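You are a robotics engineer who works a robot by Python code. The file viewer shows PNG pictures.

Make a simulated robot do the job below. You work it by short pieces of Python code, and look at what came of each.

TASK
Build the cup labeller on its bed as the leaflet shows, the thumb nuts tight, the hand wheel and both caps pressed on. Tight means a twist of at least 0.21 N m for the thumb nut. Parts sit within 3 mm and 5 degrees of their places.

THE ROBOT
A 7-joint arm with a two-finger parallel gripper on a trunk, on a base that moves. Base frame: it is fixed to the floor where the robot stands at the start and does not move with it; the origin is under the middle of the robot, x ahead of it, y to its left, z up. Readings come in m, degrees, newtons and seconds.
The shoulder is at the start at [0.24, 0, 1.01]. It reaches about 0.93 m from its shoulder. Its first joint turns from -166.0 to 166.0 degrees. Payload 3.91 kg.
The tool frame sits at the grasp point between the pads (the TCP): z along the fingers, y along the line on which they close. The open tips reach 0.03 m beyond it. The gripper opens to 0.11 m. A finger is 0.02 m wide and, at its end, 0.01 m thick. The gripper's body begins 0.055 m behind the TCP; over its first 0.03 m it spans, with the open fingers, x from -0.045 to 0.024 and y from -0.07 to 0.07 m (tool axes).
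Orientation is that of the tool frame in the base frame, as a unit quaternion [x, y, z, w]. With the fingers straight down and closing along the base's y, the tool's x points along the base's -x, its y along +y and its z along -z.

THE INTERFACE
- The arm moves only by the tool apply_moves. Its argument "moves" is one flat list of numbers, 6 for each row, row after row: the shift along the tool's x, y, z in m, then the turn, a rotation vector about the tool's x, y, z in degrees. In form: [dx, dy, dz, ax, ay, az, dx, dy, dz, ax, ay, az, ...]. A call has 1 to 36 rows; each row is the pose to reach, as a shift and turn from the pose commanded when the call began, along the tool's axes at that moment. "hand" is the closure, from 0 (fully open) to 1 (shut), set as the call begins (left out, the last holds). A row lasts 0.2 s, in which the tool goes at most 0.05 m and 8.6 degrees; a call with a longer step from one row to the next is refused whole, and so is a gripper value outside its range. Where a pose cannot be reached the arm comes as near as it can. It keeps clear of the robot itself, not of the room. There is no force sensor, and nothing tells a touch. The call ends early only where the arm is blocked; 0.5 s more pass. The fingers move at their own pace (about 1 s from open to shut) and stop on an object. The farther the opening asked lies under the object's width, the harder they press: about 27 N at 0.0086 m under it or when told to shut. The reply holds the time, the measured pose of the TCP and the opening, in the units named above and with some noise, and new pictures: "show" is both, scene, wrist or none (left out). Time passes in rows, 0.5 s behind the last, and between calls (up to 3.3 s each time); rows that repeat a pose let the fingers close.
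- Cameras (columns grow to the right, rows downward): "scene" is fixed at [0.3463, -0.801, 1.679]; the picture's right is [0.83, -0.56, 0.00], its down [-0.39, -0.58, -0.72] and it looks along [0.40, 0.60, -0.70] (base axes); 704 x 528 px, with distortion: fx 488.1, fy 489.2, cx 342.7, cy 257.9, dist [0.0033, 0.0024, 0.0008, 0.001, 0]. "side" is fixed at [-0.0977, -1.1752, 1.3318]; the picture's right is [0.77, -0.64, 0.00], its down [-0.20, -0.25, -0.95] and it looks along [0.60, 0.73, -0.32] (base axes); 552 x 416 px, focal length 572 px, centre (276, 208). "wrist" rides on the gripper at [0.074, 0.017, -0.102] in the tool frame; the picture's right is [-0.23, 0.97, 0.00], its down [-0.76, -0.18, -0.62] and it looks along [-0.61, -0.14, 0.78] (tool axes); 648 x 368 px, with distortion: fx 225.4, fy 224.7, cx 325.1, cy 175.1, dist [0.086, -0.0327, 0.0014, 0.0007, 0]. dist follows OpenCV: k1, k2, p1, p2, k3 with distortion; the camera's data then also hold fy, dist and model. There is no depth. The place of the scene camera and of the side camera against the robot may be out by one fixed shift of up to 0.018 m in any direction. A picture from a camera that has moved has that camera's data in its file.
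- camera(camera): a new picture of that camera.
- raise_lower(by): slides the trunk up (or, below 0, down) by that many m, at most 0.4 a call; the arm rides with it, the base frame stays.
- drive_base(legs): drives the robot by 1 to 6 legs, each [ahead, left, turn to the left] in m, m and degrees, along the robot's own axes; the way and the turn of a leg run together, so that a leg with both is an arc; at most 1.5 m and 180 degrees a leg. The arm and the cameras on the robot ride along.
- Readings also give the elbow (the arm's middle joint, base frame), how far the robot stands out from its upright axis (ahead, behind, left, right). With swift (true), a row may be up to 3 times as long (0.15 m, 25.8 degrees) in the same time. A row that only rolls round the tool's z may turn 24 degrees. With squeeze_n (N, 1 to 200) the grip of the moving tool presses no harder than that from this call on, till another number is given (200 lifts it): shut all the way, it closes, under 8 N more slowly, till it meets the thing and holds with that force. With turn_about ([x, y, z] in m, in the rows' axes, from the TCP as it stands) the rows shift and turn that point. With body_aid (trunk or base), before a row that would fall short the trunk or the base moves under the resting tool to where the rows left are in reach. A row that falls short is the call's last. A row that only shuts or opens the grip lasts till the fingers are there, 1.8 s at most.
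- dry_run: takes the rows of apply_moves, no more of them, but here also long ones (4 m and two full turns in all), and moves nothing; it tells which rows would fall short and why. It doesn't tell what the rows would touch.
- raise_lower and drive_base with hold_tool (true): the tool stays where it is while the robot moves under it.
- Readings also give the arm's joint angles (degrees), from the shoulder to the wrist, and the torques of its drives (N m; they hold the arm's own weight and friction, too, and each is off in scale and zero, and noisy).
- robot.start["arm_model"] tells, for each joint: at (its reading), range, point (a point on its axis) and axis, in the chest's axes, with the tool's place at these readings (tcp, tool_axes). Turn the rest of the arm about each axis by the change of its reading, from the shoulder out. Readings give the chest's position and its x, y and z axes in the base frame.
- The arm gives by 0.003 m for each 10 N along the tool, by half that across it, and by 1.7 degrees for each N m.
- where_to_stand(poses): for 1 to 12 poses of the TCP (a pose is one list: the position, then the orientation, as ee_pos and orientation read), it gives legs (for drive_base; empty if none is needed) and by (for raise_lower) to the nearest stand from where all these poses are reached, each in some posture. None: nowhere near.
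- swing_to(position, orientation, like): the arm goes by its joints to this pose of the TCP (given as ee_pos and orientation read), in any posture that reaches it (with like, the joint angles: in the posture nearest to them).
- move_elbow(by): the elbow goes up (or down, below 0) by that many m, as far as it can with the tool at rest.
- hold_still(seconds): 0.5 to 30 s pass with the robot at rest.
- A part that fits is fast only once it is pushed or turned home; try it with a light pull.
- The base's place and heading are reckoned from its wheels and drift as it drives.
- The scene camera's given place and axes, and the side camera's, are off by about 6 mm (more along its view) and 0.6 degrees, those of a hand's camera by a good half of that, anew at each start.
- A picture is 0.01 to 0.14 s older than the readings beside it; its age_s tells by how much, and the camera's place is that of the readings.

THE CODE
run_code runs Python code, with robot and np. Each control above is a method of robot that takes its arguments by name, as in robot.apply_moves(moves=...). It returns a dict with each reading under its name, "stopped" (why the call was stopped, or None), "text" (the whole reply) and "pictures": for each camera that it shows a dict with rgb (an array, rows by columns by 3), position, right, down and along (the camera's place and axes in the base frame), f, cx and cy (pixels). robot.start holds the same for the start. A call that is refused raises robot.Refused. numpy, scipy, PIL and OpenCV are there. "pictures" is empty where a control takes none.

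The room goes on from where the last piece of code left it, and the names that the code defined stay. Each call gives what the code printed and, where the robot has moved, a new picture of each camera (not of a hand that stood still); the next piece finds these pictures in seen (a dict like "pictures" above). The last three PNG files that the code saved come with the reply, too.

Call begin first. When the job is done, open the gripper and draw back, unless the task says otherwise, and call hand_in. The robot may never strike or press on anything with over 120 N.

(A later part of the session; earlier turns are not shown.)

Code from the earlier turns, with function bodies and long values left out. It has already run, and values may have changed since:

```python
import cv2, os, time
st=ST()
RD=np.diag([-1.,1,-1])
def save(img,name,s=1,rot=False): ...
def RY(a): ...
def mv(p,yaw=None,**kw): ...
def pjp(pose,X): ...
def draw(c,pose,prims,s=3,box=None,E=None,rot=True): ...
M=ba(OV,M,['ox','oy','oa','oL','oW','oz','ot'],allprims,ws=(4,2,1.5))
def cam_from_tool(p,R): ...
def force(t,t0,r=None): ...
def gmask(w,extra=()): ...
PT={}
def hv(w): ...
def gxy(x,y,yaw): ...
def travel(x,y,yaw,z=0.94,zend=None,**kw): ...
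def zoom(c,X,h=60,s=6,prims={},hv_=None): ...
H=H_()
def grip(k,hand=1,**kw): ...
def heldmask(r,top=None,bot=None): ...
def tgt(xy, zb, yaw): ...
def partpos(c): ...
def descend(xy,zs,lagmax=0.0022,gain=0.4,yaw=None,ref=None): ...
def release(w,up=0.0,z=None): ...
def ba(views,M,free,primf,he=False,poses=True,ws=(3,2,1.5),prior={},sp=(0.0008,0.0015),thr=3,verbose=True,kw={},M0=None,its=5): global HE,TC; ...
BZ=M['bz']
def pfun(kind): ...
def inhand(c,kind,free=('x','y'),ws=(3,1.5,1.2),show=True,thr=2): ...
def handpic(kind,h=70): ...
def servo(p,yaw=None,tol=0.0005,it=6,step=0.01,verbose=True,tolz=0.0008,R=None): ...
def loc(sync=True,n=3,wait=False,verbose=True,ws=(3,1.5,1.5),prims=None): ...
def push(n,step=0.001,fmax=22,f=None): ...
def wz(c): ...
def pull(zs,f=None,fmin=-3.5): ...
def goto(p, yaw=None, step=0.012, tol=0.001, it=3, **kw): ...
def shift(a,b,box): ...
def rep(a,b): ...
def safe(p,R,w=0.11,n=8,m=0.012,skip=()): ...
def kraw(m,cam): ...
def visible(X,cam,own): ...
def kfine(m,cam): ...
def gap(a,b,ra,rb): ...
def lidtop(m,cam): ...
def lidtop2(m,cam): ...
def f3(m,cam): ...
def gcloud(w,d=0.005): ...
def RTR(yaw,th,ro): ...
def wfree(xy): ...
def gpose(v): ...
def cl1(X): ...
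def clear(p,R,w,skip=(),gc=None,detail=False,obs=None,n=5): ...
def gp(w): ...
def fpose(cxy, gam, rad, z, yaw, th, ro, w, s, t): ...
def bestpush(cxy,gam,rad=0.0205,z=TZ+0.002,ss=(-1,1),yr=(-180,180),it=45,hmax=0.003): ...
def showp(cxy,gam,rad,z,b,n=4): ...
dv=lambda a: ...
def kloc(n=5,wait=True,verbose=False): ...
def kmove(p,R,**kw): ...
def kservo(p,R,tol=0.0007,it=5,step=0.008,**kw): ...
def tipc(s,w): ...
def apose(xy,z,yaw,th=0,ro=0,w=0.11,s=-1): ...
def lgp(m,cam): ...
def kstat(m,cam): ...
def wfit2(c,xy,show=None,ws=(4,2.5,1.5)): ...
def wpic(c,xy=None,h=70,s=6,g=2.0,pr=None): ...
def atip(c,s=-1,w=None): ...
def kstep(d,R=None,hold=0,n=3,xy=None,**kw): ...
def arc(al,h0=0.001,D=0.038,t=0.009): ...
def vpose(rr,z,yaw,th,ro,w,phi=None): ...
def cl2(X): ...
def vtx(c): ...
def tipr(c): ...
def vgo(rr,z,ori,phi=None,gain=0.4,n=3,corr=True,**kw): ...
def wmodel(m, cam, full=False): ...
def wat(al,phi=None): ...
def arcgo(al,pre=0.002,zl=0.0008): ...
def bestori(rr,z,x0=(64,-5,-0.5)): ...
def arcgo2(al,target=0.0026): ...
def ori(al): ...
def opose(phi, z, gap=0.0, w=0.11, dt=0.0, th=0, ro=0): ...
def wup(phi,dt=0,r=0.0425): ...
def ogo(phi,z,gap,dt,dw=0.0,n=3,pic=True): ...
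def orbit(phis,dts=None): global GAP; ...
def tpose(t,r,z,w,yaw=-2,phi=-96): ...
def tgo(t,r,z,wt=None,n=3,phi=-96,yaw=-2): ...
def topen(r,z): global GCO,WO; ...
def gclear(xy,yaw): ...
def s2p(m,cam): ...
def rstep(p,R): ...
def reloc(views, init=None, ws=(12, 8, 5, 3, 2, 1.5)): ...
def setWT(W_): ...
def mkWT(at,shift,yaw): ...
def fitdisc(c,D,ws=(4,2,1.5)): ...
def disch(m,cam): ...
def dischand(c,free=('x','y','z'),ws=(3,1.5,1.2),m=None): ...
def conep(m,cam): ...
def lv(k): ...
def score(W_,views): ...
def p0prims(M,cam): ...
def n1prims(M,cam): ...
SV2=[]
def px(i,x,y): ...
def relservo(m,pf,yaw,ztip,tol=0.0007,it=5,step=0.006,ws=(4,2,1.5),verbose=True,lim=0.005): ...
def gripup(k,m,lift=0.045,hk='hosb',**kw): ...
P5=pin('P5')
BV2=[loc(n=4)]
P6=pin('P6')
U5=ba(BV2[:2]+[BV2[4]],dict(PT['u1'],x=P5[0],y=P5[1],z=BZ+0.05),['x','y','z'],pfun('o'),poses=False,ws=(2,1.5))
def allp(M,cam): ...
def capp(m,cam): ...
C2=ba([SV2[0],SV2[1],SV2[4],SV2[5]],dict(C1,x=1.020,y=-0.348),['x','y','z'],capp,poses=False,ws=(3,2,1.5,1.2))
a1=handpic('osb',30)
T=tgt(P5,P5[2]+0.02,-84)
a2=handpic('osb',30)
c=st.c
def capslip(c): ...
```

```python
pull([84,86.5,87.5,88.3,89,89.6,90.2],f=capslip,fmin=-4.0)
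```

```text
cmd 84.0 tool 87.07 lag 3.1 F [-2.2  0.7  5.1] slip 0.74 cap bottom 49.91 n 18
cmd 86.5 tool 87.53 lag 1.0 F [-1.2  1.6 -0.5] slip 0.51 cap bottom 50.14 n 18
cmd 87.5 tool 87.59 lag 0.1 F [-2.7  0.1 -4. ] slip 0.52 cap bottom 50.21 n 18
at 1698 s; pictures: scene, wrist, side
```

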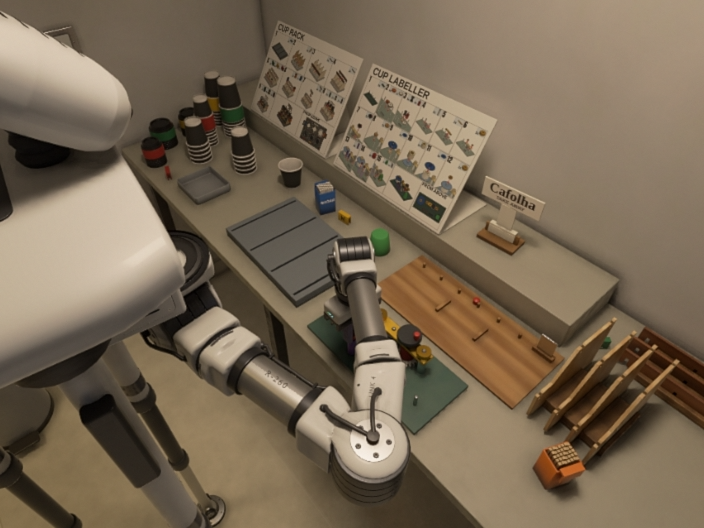

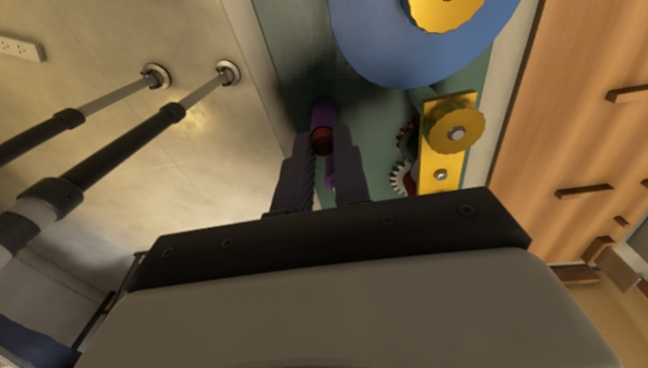

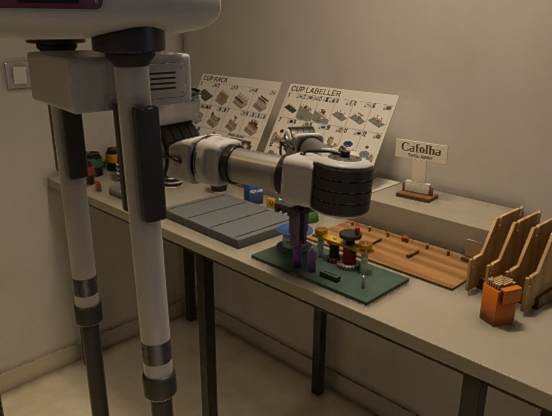

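```python
def slidetest(sq=5,up=(0.0015,0.003,0.0045,0.006)):
    mv(st.p,hand=hv(0.024),hold=3,quiet=True);c=loc(verbose=False)
    mv(st.p,hand=1,hold=8,quiet=True,squeeze_n=sq);c=loc(sync=False,verbose=False);print('w',st.r['width'],capslip(c));p=st.p.copy();t0=np.array(st.r['joint torques']);z0=c['tool'][0][2]
    off=H.off.copy();cs=[c]
    for u in up:
        mv(p+[0,0,u],quiet=True,step=0.002);c=loc(sync=False,verbose=False);cs.append(c)
        H.off=off+[0,0,(c['tool'][0][2]-z0)*0.5]
        print('tool up %.1f'%((c['tool'][0][2]-z0)*1e3),capslip(c),'F',force(st.r['joint torques'],t0)[:3].round(1),'w',st.r['width'])
    H.off=off;save(np.hstack([draw(c,c['pose'],{},7,box=(300,95,346,175)) for c in cs]),'a.png');st.c=c
H.off[2]-=0.0005
slidetest()
```

```text
w 0.0152 slip -1.59 cap bottom 49.25 n 22
tool up 0.0 slip -1.63 cap bottom 49.22 n 22 F [ 0.3 -0.  -7.2] w 0.0152
tool up 1.0 slip -2.68 cap bottom 48.67 n 24 F [ 1.9  1.8 -6.9] w 0.0156
tool up 2.3 slip -3.65 cap bottom 48.34 n 24 F [ 4.5  1.7 -6.5] w 0.0156
tool up 3.5 slip -4.32 cap bottom 48.27 n 24 F [-0.1 -0.  -6.8] w 0.0156
at 1704 s; pictures: scene, wrist, side, a.png
```

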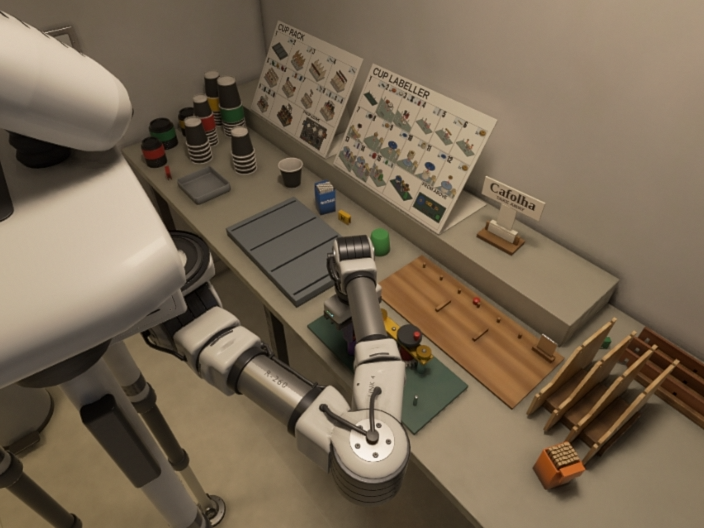

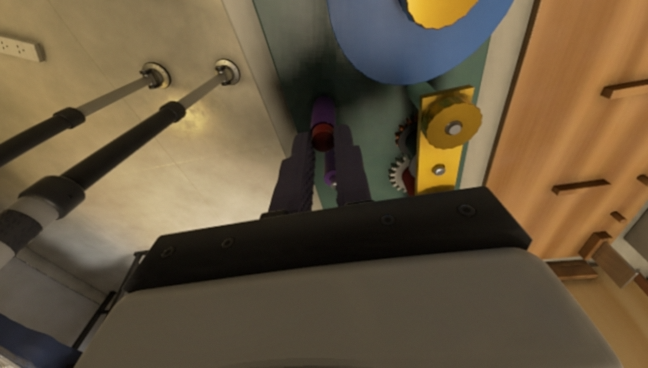

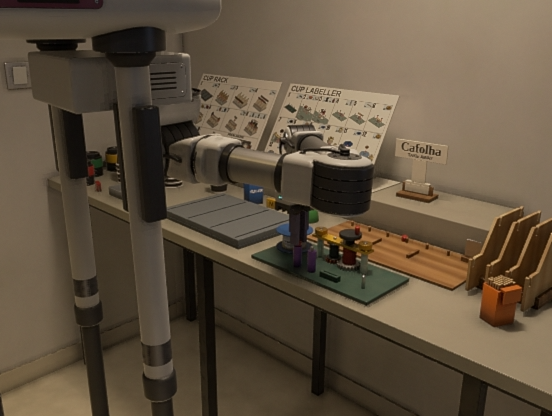

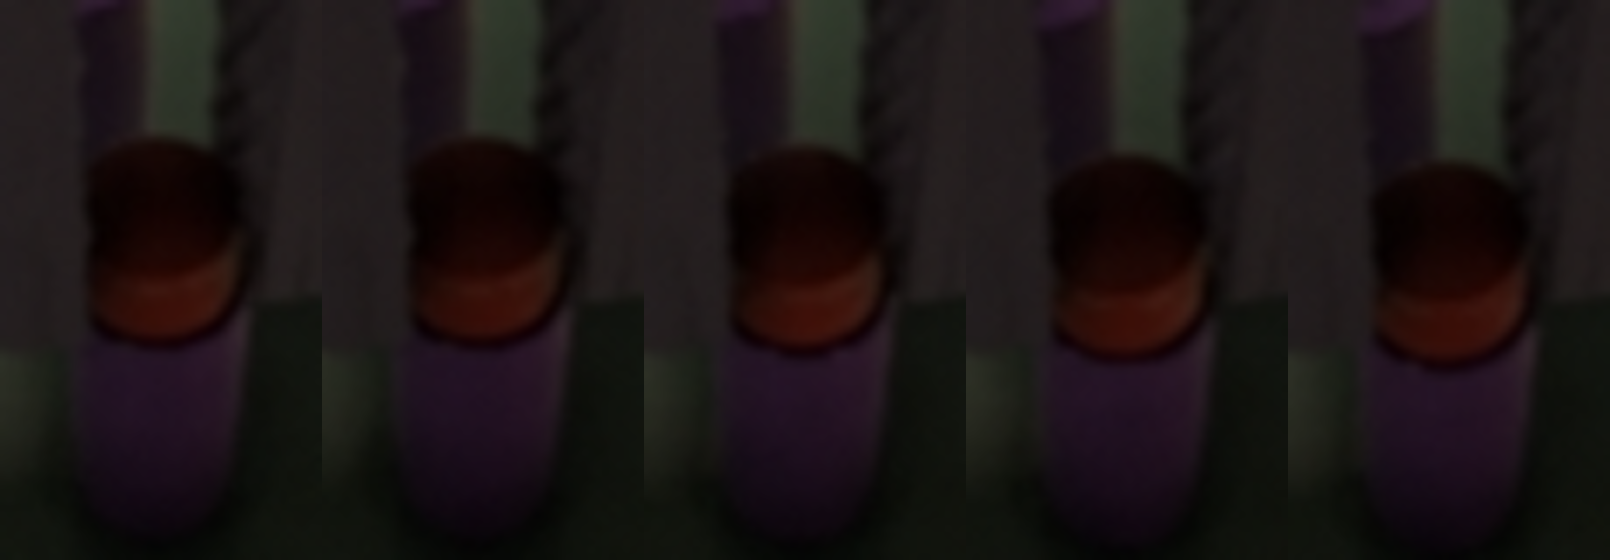

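```python
mv(st.p,hand=hv(0.032),hold=3,quiet=True,squeeze_n=200);release(0.032,z=0.95)
PG=ba([SV2[0],SV2[4],SV2[5]],dict(x=1.018,y=-0.362,z=0.795,r=0.0037,H=0.012),['x','y','z','r'],pfun('o'),poses=False,ws=(3,2,1.5,1.2),thr=2)
save(np.hstack([zoom(v,[1.02,-0.355,0.79],20,10,{**pfun('o')(PG,v['pose'][0]),'c':capp(C2,v['pose'][0])['o']},20) for v in [SV2[0],SV2[1],SV2[4],SV2[5]]]),'a.png')
print('peg in tool frame',RY(-84).T@np.array([PG['x']-C2['x'],PG['y']-C2['y'],0]))
```

```text
t 1707.6 p [ 0.6977 -0.3002  0.9506] err mm [-1.2 -1.3  0.6] deg [-0.1  0.1  0.1] w 0.0324 q [77.3, 91.4, -81.2, 141.3, -82.2, 94.5, -32.4] 
n 67 med px 0.35 x=1.0173(0.10) y=-0.3610(0.09) z=0.7923(0.25) r=0.0038(0.05)
peg in tool frame [-0.0126 -0.0047  0.    ]
at 1708 s; pictures: scene, wrist, side, a.png
```

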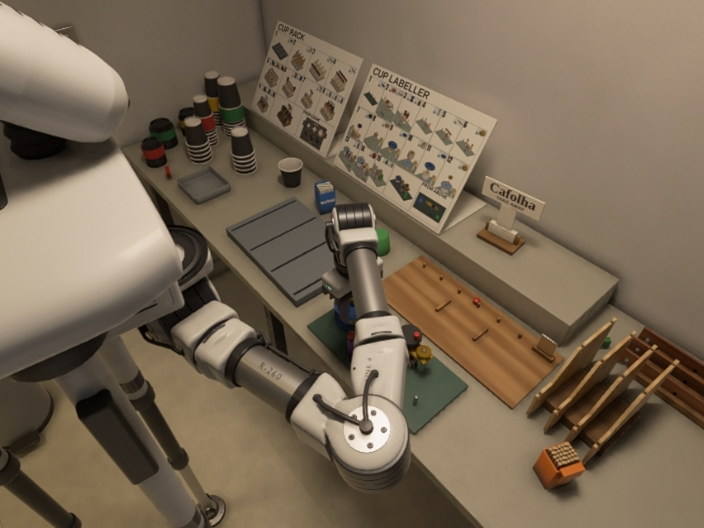

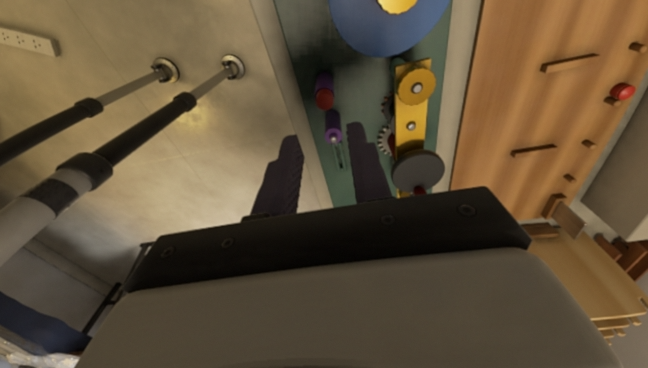

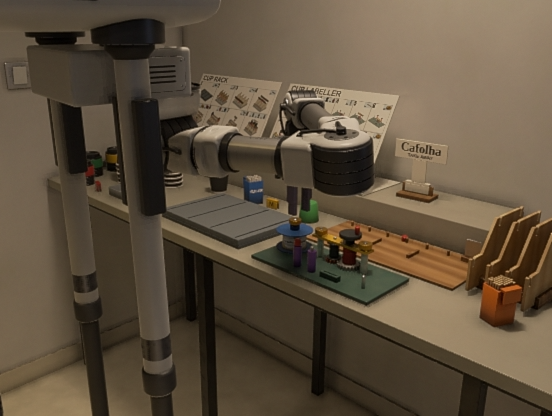

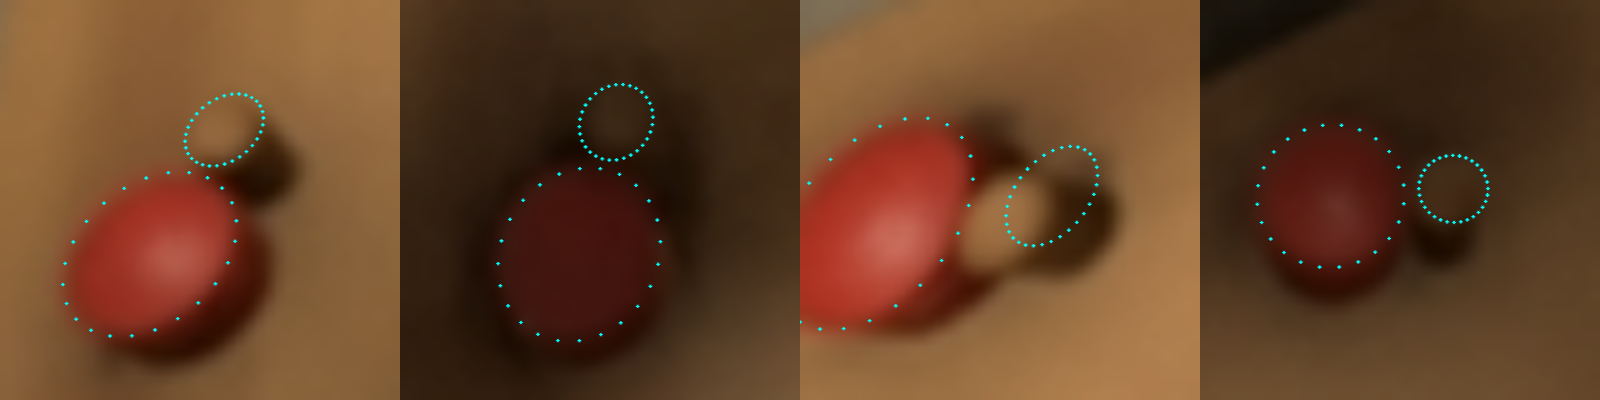

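```python
yaw=-104;m=dict(PT['c2'])
travel(*gxy(m['x'],m['y'],yaw),yaw,z=0.95,zend=0.9,hand=hv(0.029));st.mask=gmask(st.r['width'])
c=goto([*gxy(m['x'],m['y'],yaw),0.86],step=0.012)
c,m=relservo(m,pfun('o'),yaw,0.7955+0.005,tol=0.0009,it=3,ws=(4,2,1.5),lim=0.006,step=0.008)
save(zoom(c,[m['x'],m['y'],m['z']],90,5,pfun('ob')(m,c['pose'][0]),60),'a.png');print(st.r['elbow'])
```

```text
t 1710.8 p [ 1.0207 -0.3507  0.9011] err mm [ 0.8 -1.2  1.1] deg [-0.1  0.1 -0.1] w 0.0297 q [43.1, 90.1, -90.6, 70.9, -89.7, 89.5, -48.7] 
goto [ 1.0204 -0.3491  0.8589] err [ 0.5  0.4 -1.1]
rel [  0.75   0.02 -24.21] n 32 med 0.25 part 1.0219 -0.3476
rel [-1.23 -0.02 -0.35] n 28 med 0.25 part 1.0210 -0.3470
rel [ 0.5  -0.76 -1.44] n 29 med 0.19 part 1.0210 -0.3477
rel [-0.4  -0.41  0.46] n 29 med 0.19 part 1.0217 -0.3493
[0.6956, -0.4784, 1.0717]
at 1719 s; pictures: scene, wrist, side, a.png
```

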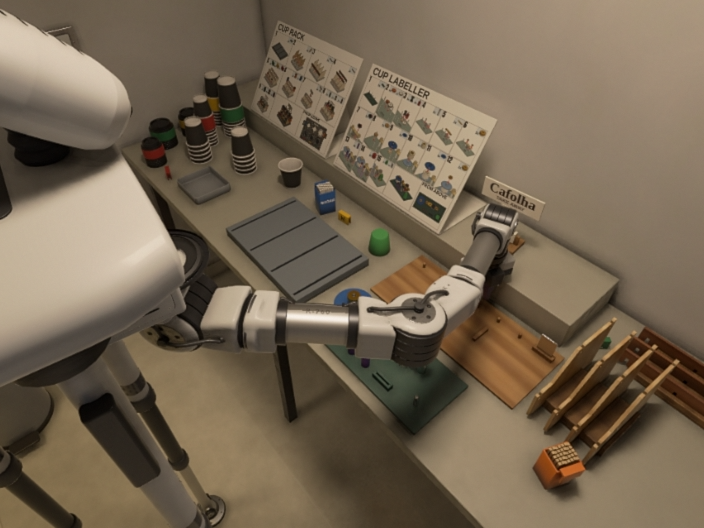

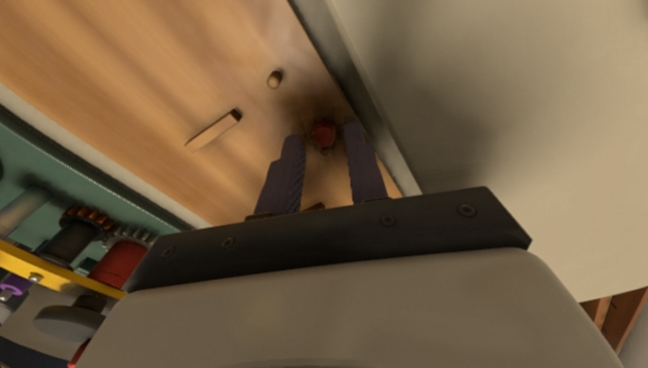

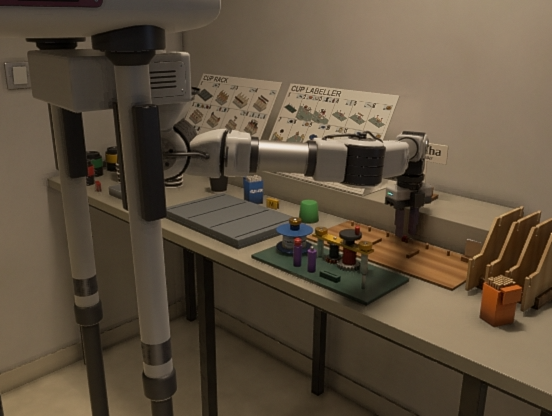

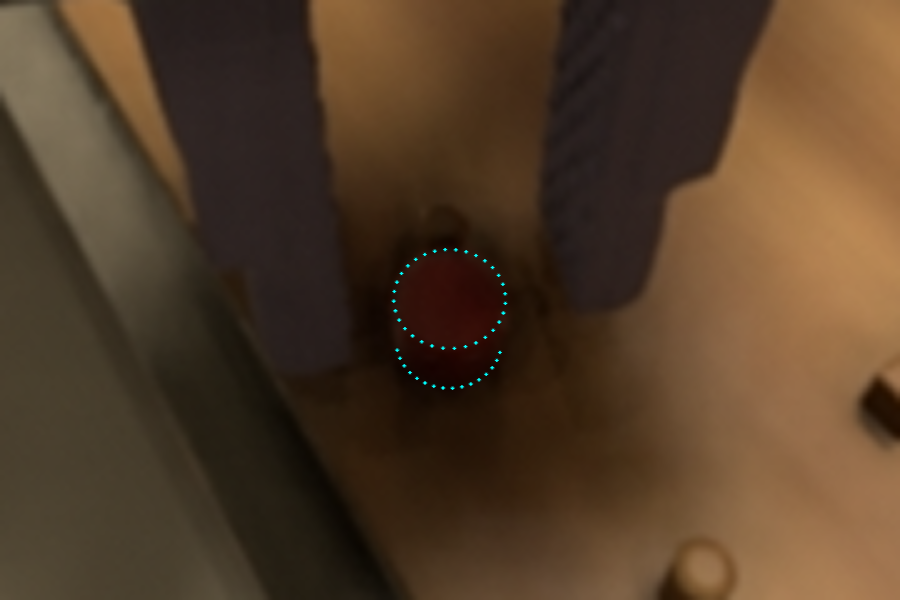

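```python
t0=np.array(st.r['joint torques'])
c,m=relservo(m,pfun('o'),yaw,0.787,tol=0.0009,it=4,ws=(3,2,1.5),step=0.005);print(force(st.r['joint torques'],t0)[:3])
cpre=c
c=gripup('c2',m,lift=0.03,hk='ob');print(H.m)
H.m=None;inhand(c,'ob',('x','y'));print(H.off);save(handpic('ob',30),'b.png',1.5)
```

```text
rel [ -0.45  -0.32 -13.14] n 26 med 0.18 part 1.0217 -0.3492
rel [0.51 0.09 1.06] n 28 med 0.12 part 1.0210 -0.3472
rel [-1.03 -0.62  0.18] n 31 med 0.17 part 1.0220 -0.3481
rel [-0.15  0.93  0.62] n 32 med 0.20 part 1.0219 -0.3464
rel [ 0.31 -0.2  -0.58] n 27 med 0.07 part 1.0195 -0.3472
[-0.8825  0.061   0.4849]
w 0.0147 dz 0.026375712488509895
n 8 med px 0.12 x=-0.0014(0.11) y=0.0004(0.21)
F [-1.3  0.2 -0.1]
n 18 med px 0.08 x=-0.0017(0.07) y=0.0003(0.20) tx=0.0006(0.13) ty=-0.0006(0.30)
[ 0.0011 -0.0003  0.0264]
{'x': np.float64(-0.0017134644723867905), 'y': np.float64(0.000260834644730913), 'z': np.float64(-0.026375712488509895), 'r': np.float64(0.007916471125498486), 'H': 0.0125, 'tx': np.float64(0.0005710923824894198), 'ty': np.float64(-0.0005636175163401053), 'k': 'c2'}
n 19 med px 0.16 x=-0.0019(0.07) y=0.0007(0.15)
[0.0019 0.0007 0.0264]
at 1729 s; pictures: scene, wrist, side, b.png
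```

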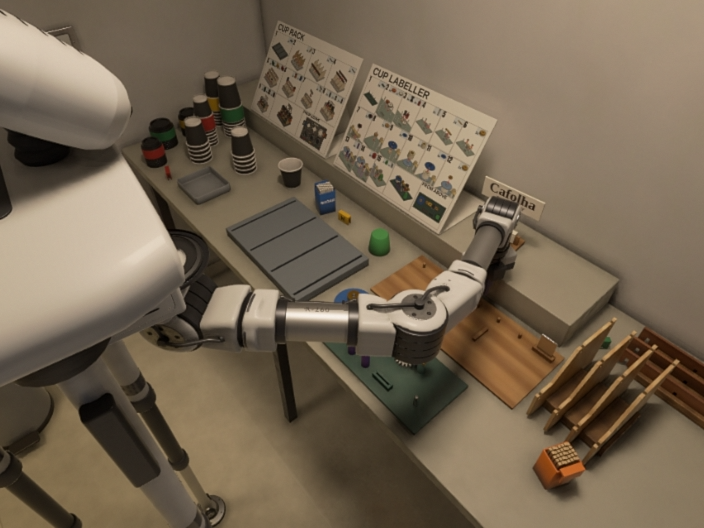

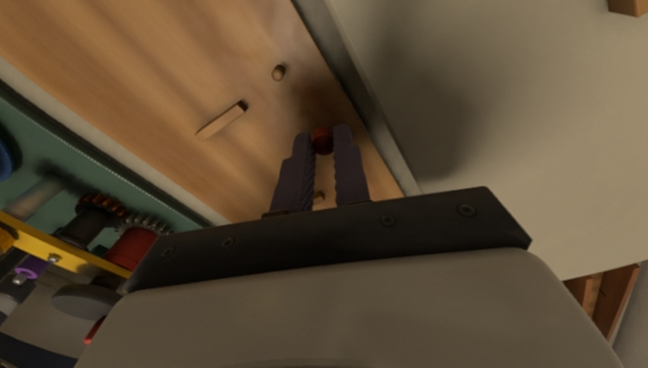

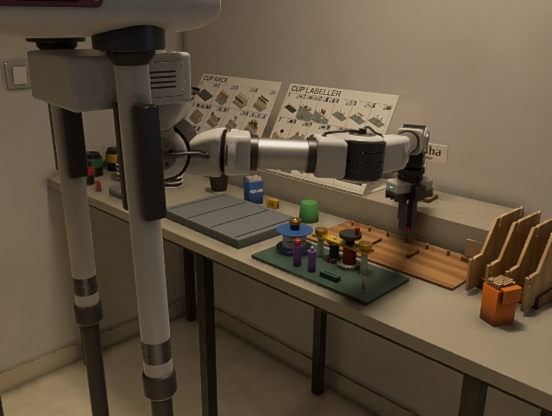

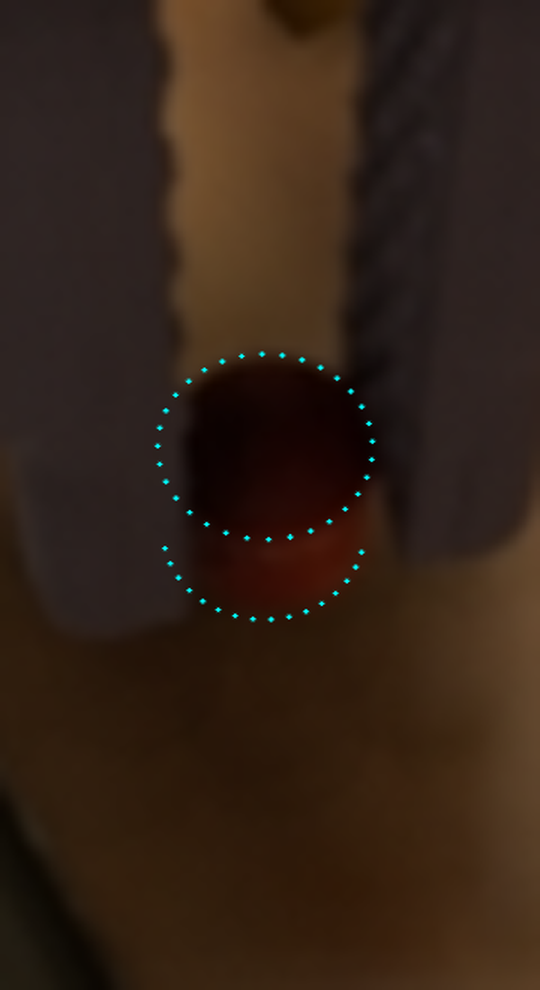

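```python
heldmask(0.009);mv([st.p[0],st.p[1],0.95],step=0.02,quiet=True)
T=tgt(P6,P6[2]+0.02,-84);travel(T[0],T[1],-84,z=0.95,zend=T[2],step=0.03)
UU=[U5];c=loc(n=5,ws=(5,3,1.5,1.5));inhand(c,'ob',('x','y'));print(H.off);a2=handpic('ob',30)
H.off=np.array([(H.off[0]+0.0019)/2,0.0003,0.0264])
c=servo(tgt(P6,P6[2]+0.003,-84),tol=0.0004);print((partpos(c)-P6)*1e3);st.t0=np.array(st.r['joint torques'])
save(draw(c,c['pose'],allp(M,c['pose'][0]),2,E=c['E']),'b.png')
ok=descend(P6,BZ+np.array([0.061,0.059,0.0575,0.056,0.0545,0.053,0.052,0.051,0.050]),lagmax=0.0027)
c=st.c;save(zoom(c,partpos(c),40,10,{},40),'a.png')
```

```text
t 1733.7 p [ 0.7017 -0.3443  0.9068] err mm [-0.4 -2.5  1.1] deg [ 0.2 -0.1 -0. ] w 0.0147 q [84.5, 89.6, -88.8, 139.6, -89.3, 90.9, -41.7] 
loc [ 0.703  -0.3441  0.9058] vs cmd mm [ 0.85 -2.26  0.19] deg [ 0.16 -0.14 -0.04] n 81 med 0.19 sd [0.13 0.15 0.16] d [ 0.9 -0.6 -0.4]
n 20 med px 0.18 x=-0.0017(0.07) y=0.0004(0.15)
[0.0017 0.0004 0.0264]
servo 5 err [0.62 1.98 0.15] [-0.31  0.2  -0.16] n 71 med 0.39 d [-0.   0.2 -0.5]
[0.4954 1.7732 3.1428]
cmd 61.0 is 60.9 lag -0.1 xy [-0.06 -0.1 ] F [ 0.1 -0.   0.6] n 72
cmd 59.0 is 59.0 lag 0.0 xy [-0.32 -0.45] F [2.1 1.8 1.8] n 73
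cmd 57.5 is 59.0 lag 1.5 xy [-0.53 -0.28] F [2.  0.1 5.7] n 70
cmd 56.0 is 55.6 lag -0.4 xy [-0.34  0.58] F [-0.   0.2  1.4] n 69
cmd 54.5 is 55.1 lag 0.6 xy [-0.07  0.21] F [0.9 3.8 0.9] n 70
cmd 53.0 is 54.4 lag 1.4 xy [0.21 0.26] F [0.7 0.2 1.5] n 68
cmd 52.0 is 53.4 lag 1.4 xy [0.12 0.42] F [-0.6 -0.2  1.2] n 68
cmd 51.0 is 52.5 lag 1.5 xy [0.2  1.68] F [3.  2.2 1.5] n 57
cmd 50.0 is 51.7 lag 1.7 xy [-0.28  0.14] F [3.4 3.2 2.3] n 71
at 1741 s; pictures: scene, wrist, side, b.png, a.png
```

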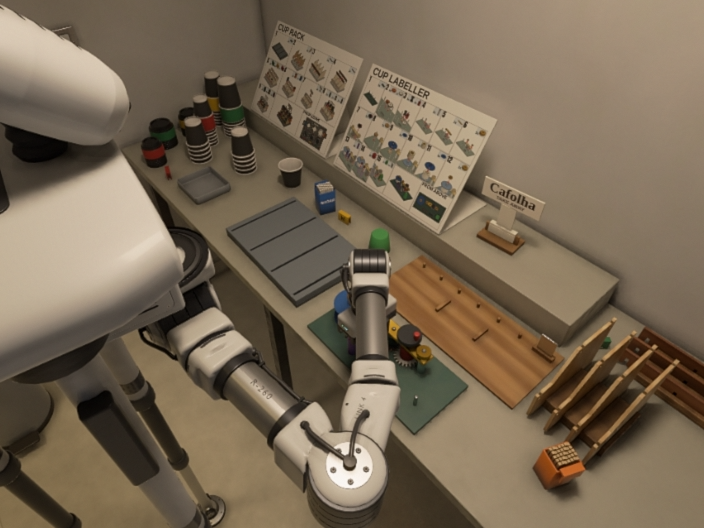

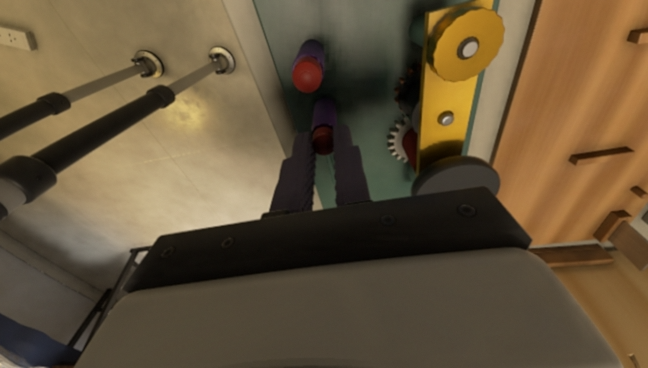

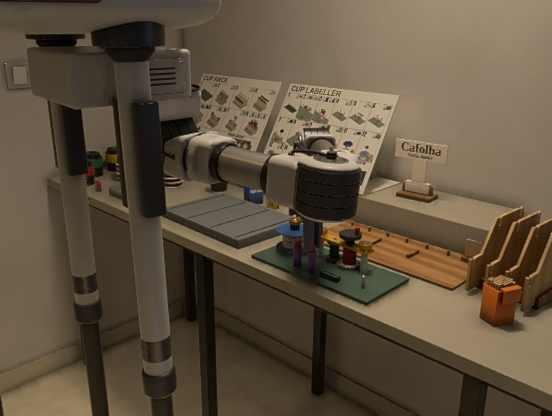

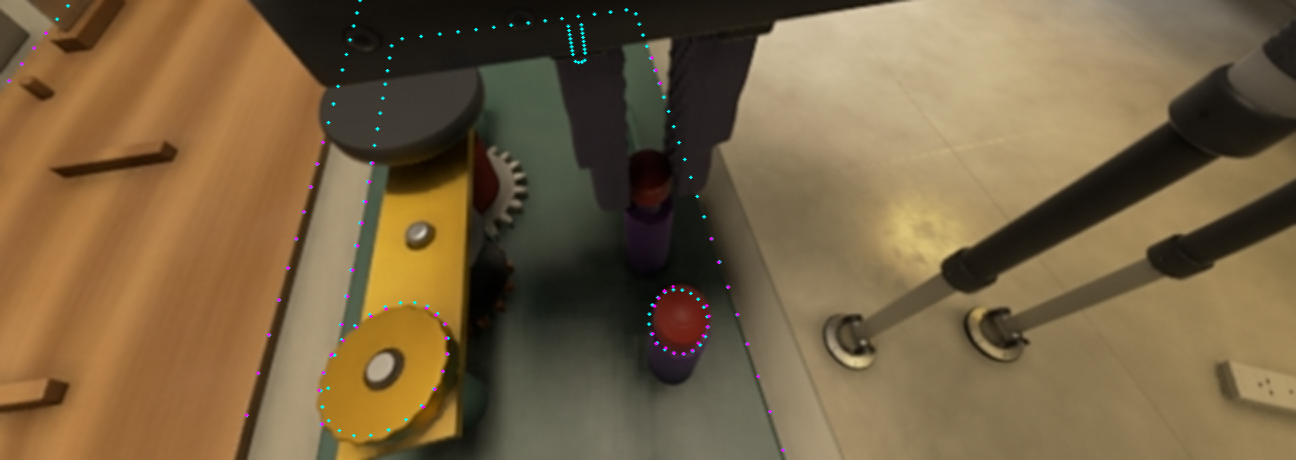

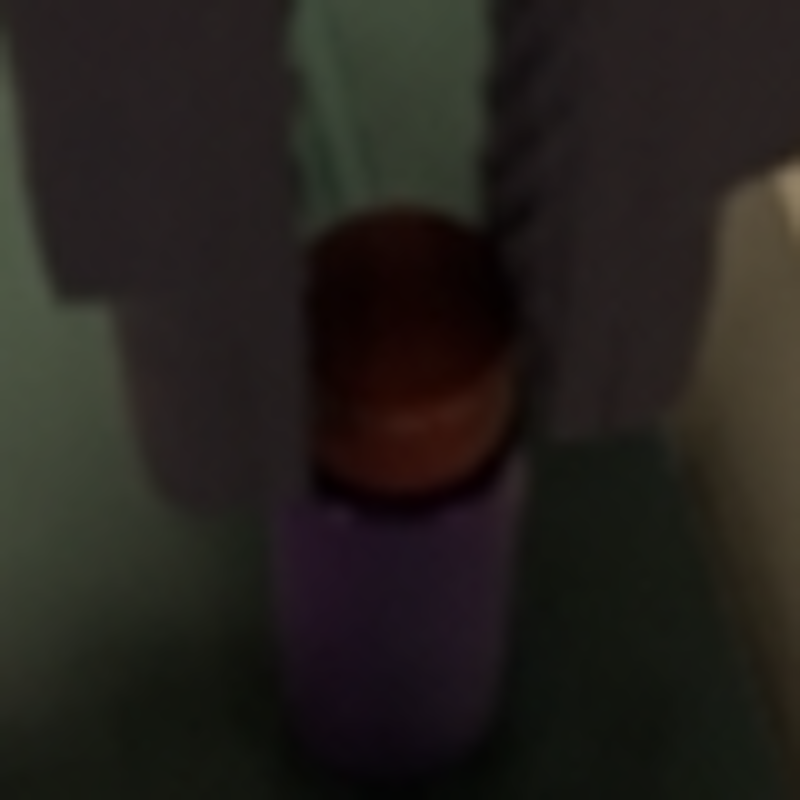

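```python
UU=[dict(x=P5[0],y=P5[1],z=BZ+0.0627,r=0.0079)]
c=loc(sync=False);st.c=c;print(capslip(c))
push(9,f=capslip,fmax=18.5)
z=(st.c['tool'][0][2]-BZ)*1e3
pull([z-3,z-0.7],f=capslip,fmin=-4.0)
H.off[2]-=0.0003
slidetest()
```

```text
loc [ 0.7022 -0.3416  0.8774] vs cmd mm [-0.29  0.06  1.77] deg [-0.07 -0.01 -0.01] n 78 med 0.17 sd [0.1  0.11 0.1 ] d [ 0.5 -0.5  0.2]
slip 0.06 cap bottom 51.83 n 17
cmd 87.9 tool 89.71 lag 1.8 xy [-0.1 -0. ] F [0.8 3.6 3.8] slip -0.14 cap bottom 50.67 n 17
cmd 86.9 tool 89.09 lag 2.2 xy [-0.3 -0. ] F [4.7 5.6 5.1] slip 0.01 cap bottom 50.20 n 17
cmd 85.9 tool 89.14 lag 3.2 xy [-0.5 -0.1] F [1.7 2.1 9.3] slip -0.05 cap bottom 50.20 n 18
cmd 84.9 tool 89.04 lag 4.1 xy [-0.5  0. ] F [ 2.   1.9 12.8] slip -0.05 cap bottom 50.09 n 18
cmd 83.9 tool 89.10 lag 5.2 xy [-0.4  0.1] F [ 1.6  1.7 15.2] slip -0.16 cap bottom 50.03 n 18
cmd 82.9 tool 89.10 lag 6.2 xy [-0.4  0.1] F [-0.6  3.  16.9] slip 0.12 cap bottom 50.32 n 18
cmd 81.9 tool 88.12 lag 6.2 xy [-0.3  0. ] F [-1.5  1.1 16.7] slip 0.45 cap bottom 49.67 n 21
cmd 80.9 tool 87.75 lag 6.9 xy [-0.3 -0. ] F [-0.9  1.6 15.9] slip 0.43 cap bottom 49.28 n 17
cmd 79.9 tool 87.05 lag 7.1 xy [-0.3 -0.2] F [ 1.2  3.  17.1] slip 1.29 cap bottom 49.44 n 19
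cmd 84.0 tool 86.74 lag 2.7 F [2.3 4.7 4.3] slip 1.26 cap bottom 49.10 n 18
cmd 86.3 tool 87.04 lag 0.7 F [1.3 1.8 0.4] slip 1.21 cap bottom 49.35 n 18
w 0.0152 slip -0.09 cap bottom 47.80 n 21
tool up 0.3 slip -0.16 cap bottom 47.86 n 22 F [-0.2  0.2 -5.7] w 0.0153
tool up 1.3 slip -0.79 cap bottom 47.74 n 22 F [-0.7  0.3 -6.5] w 0.0153
tool up 2.9 slip -1.77 cap bottom 47.57 n 23 F [-1.   0.1 -6.4] w 0.0154
tool up 4.2 slip -2.65 cap bottom 47.36 n 23 F [-1.2  0.5 -6.6] w 0.0153
at 1751 s; pictures: scene, wrist, side, a.png
```

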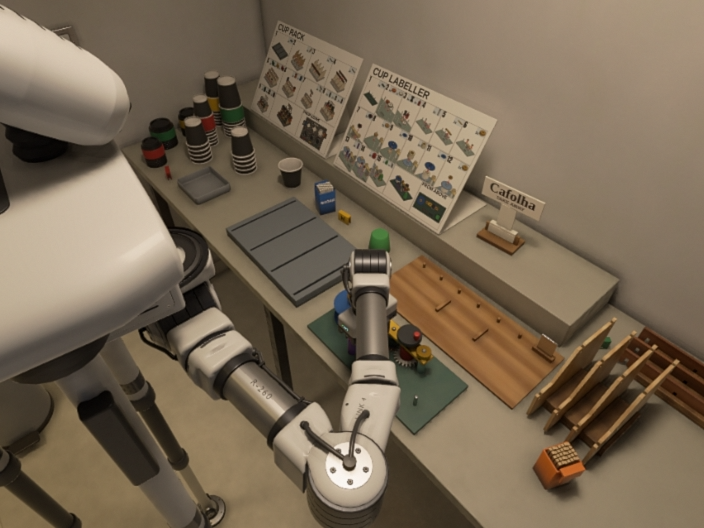

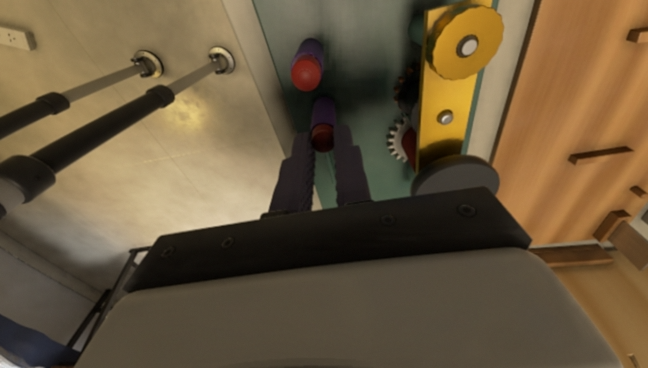

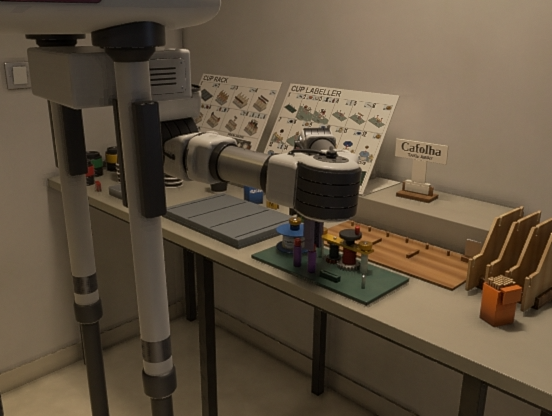

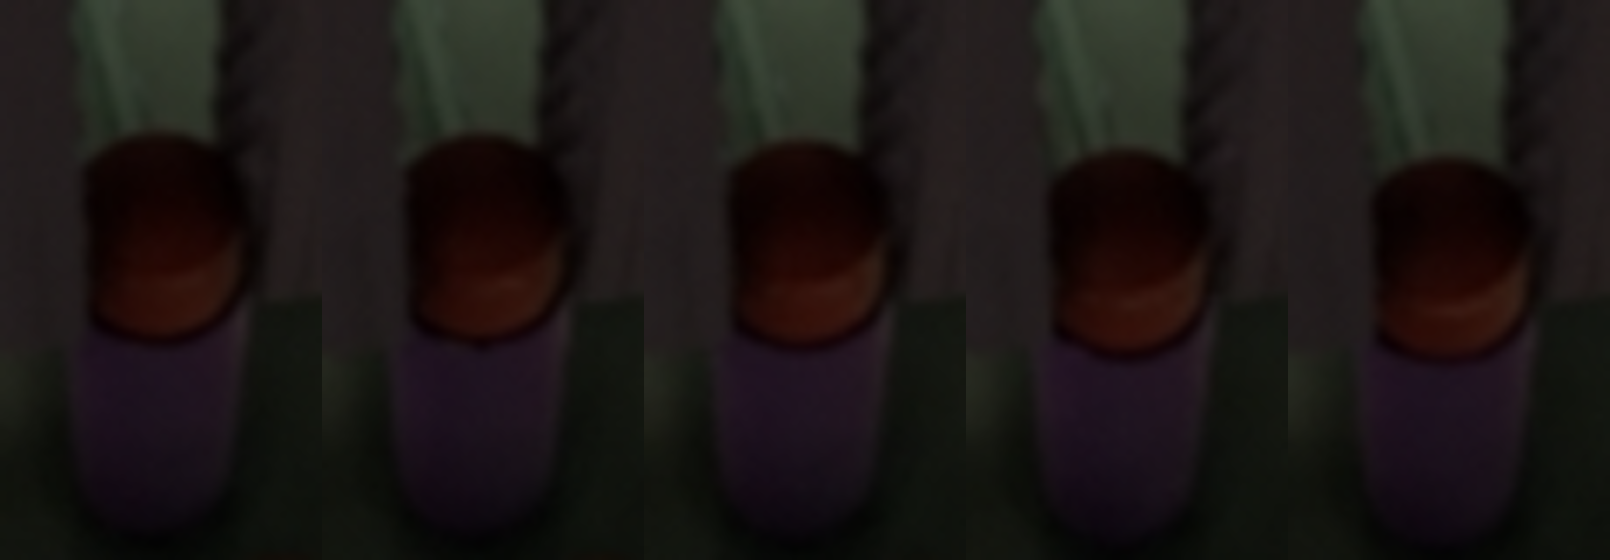

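```python
mv(st.p,hand=hv(0.032),hold=3,quiet=True,squeeze_n=200);release(0.032,z=0.95)
UU=[dict(x=P[0],y=P[1],z=BZ+0.0627,r=0.0079) for P in (P5,P6)]
mv(st.p,hand=hv(0.075),hold=1,quiet=True);st.mask=gmask(st.r['width'])
BV3=[]
for p,yw in (([0.70,-0.46,0.95],-84),([0.715,-0.44,0.92],-84),([0.75,-0.42,0.95],-10),([0.735,-0.39,0.94],-170),([0.72,-0.37,0.94],-250)):
    mv(p,yw,quiet=True,step=0.03);BV3.append(loc(n=5,ws=(4,2.5,1.5,1.5)))
print(st.r['elbow'],st.r['joint angles'])
save(np.hstack([zoom(v,[0.708,-0.405,BZ],45,4,{},50) for v in BV3]),'a.png')
```

```text
t 1755.0 p [ 0.7015 -0.341   0.9489] err mm [-1.2  1.3 -1.1] deg [-0.1  0.2  0.1] w 0.0314 q [84.0, 93.5, -80.8, 138.9, -80.7, 93.5, -41.3] 
loc [ 0.7013 -0.4602  0.9473] vs cmd mm [ 1.35 -0.18 -2.7 ] deg [0.1  0.05 0.09] n 68 med 0.14 sd [0.32 0.36 0.29] d [ 1.  -1.  -1.5]
loc [ 0.7153 -0.4399  0.9194] vs cmd mm [ 0.32  0.11 -0.63] deg [-0.16  0.24  0.04] n 76 med 0.10 sd [0.27 0.34 0.22] d [ 0.2 -0.5 -0.6]
loc [ 0.7478 -0.4193  0.9519] vs cmd mm [-2.18  0.69  1.88] deg [ 0.31 -0.33 -0.02] n 172 med 0.20 sd [0.16 0.15 0.11] d [0.7 0.  0.2]
loc [ 0.7359 -0.3911  0.9405] vs cmd mm [ 0.87 -1.14  0.47] deg [-0.24  0.27  0.27] n 185 med 0.28 sd [0.21 0.17 0.12] d [ 0.6 -0.4  0.1]
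loc [ 0.7197 -0.3687  0.9405] vs cmd mm [-0.35  1.3   0.54] deg [-0.02 -0.21 -0.02] n 126 med 0.15 sd [0.2  0.25 0.19] d [-0.2 -0.7  0.8]
[0.4606, -0.6112, 1.188] [86.5, 104.3, -87.4, 134.9, -78.1, 81.8, 117.3]
at 1769 s; pictures: scene, wrist, side, a.png
```

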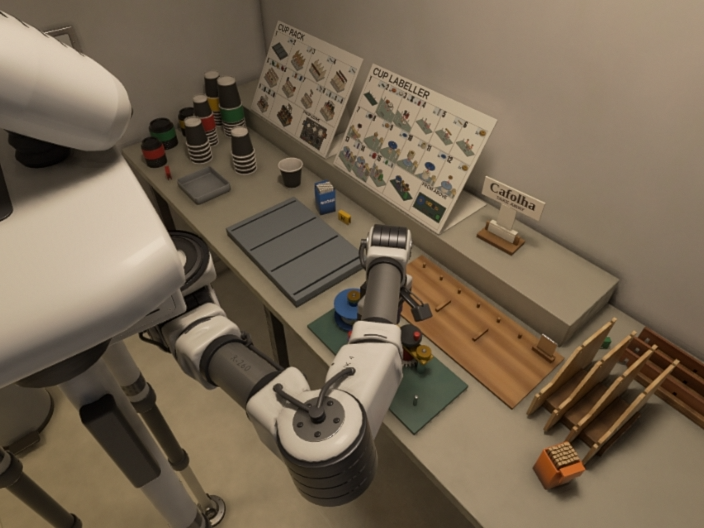

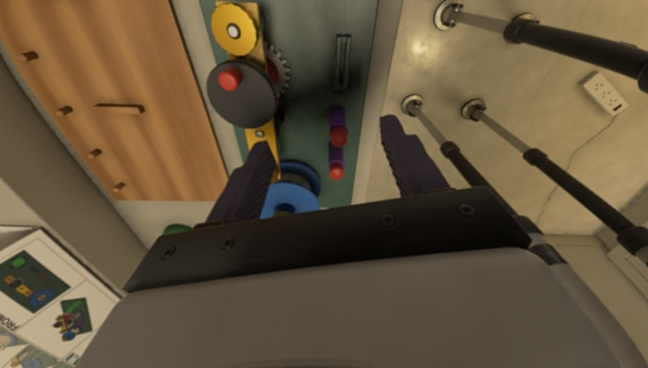

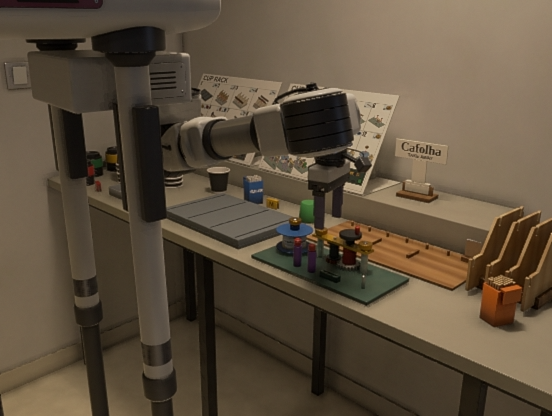

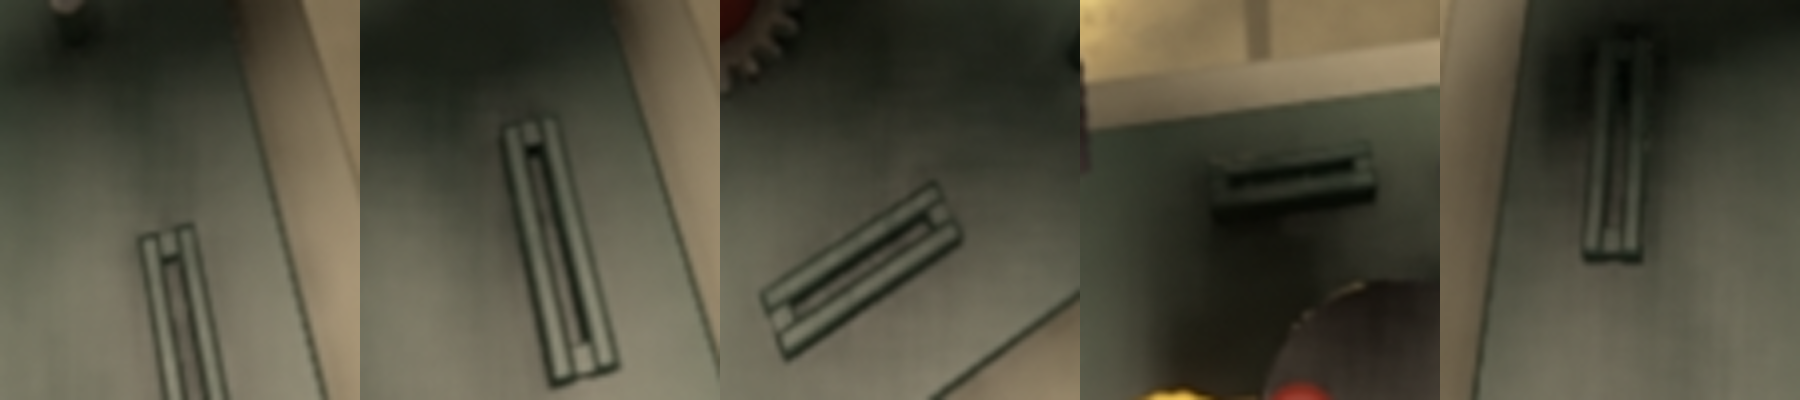

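```python
def rect(c,x,y,z,a,L=0.04,Wd=0.015,s=12000):
    e1=np.array([np.cos(np.radians(a)),np.sin(np.radians(a)),0]);e2=np.array([-e1[1],e1[0],0])
    u=np.arange(-L,L,1/s)+0.5/s;v=np.arange(-Wd,Wd,1/s)+0.5/s
    X=np.array([x,y,z])+u[None,:,None]*e1-v[:,None,None]*e2
    uv=pjp(c['pose'],X.reshape(-1,3)).reshape(len(v),len(u),2).astype(np.float32)
    return cv2.remap(c['rgb'],uv[...,0],uv[...,1],cv2.INTER_CUBIC)
def grid(im,s=12000,d=0.005):
    im=im.copy();h,w=im.shape[:2]
    for i in range(-20,21):
        for j in range(-5,6):
            cv2.circle(im,(int(w/2+i*d*s),int(h/2+j*d*s)),1 if i and j else 2,(0,255,255),-1)
    return im
def nz(im): return np.clip(im*(200/np.percentile(im,98)),0,255).astype(np.uint8)
SL=dict(x=0.7095,y=-0.405,z=BZ+0.010,a=-84.1)
vsl=[BV3[1],BV3[2],BV3[3],BV3[4],BV2[2],BV2[3]]
ims=[grid(nz(rect(v,SL['x'],SL['y'],SL['z'],SL['a']))) for v in vsl]
save(np.vstack([np.hstack(ims[i:i+2]) for i in (0,2,4)]),'a.png')
```

```text
at 1769 s; pictures: a.png
```

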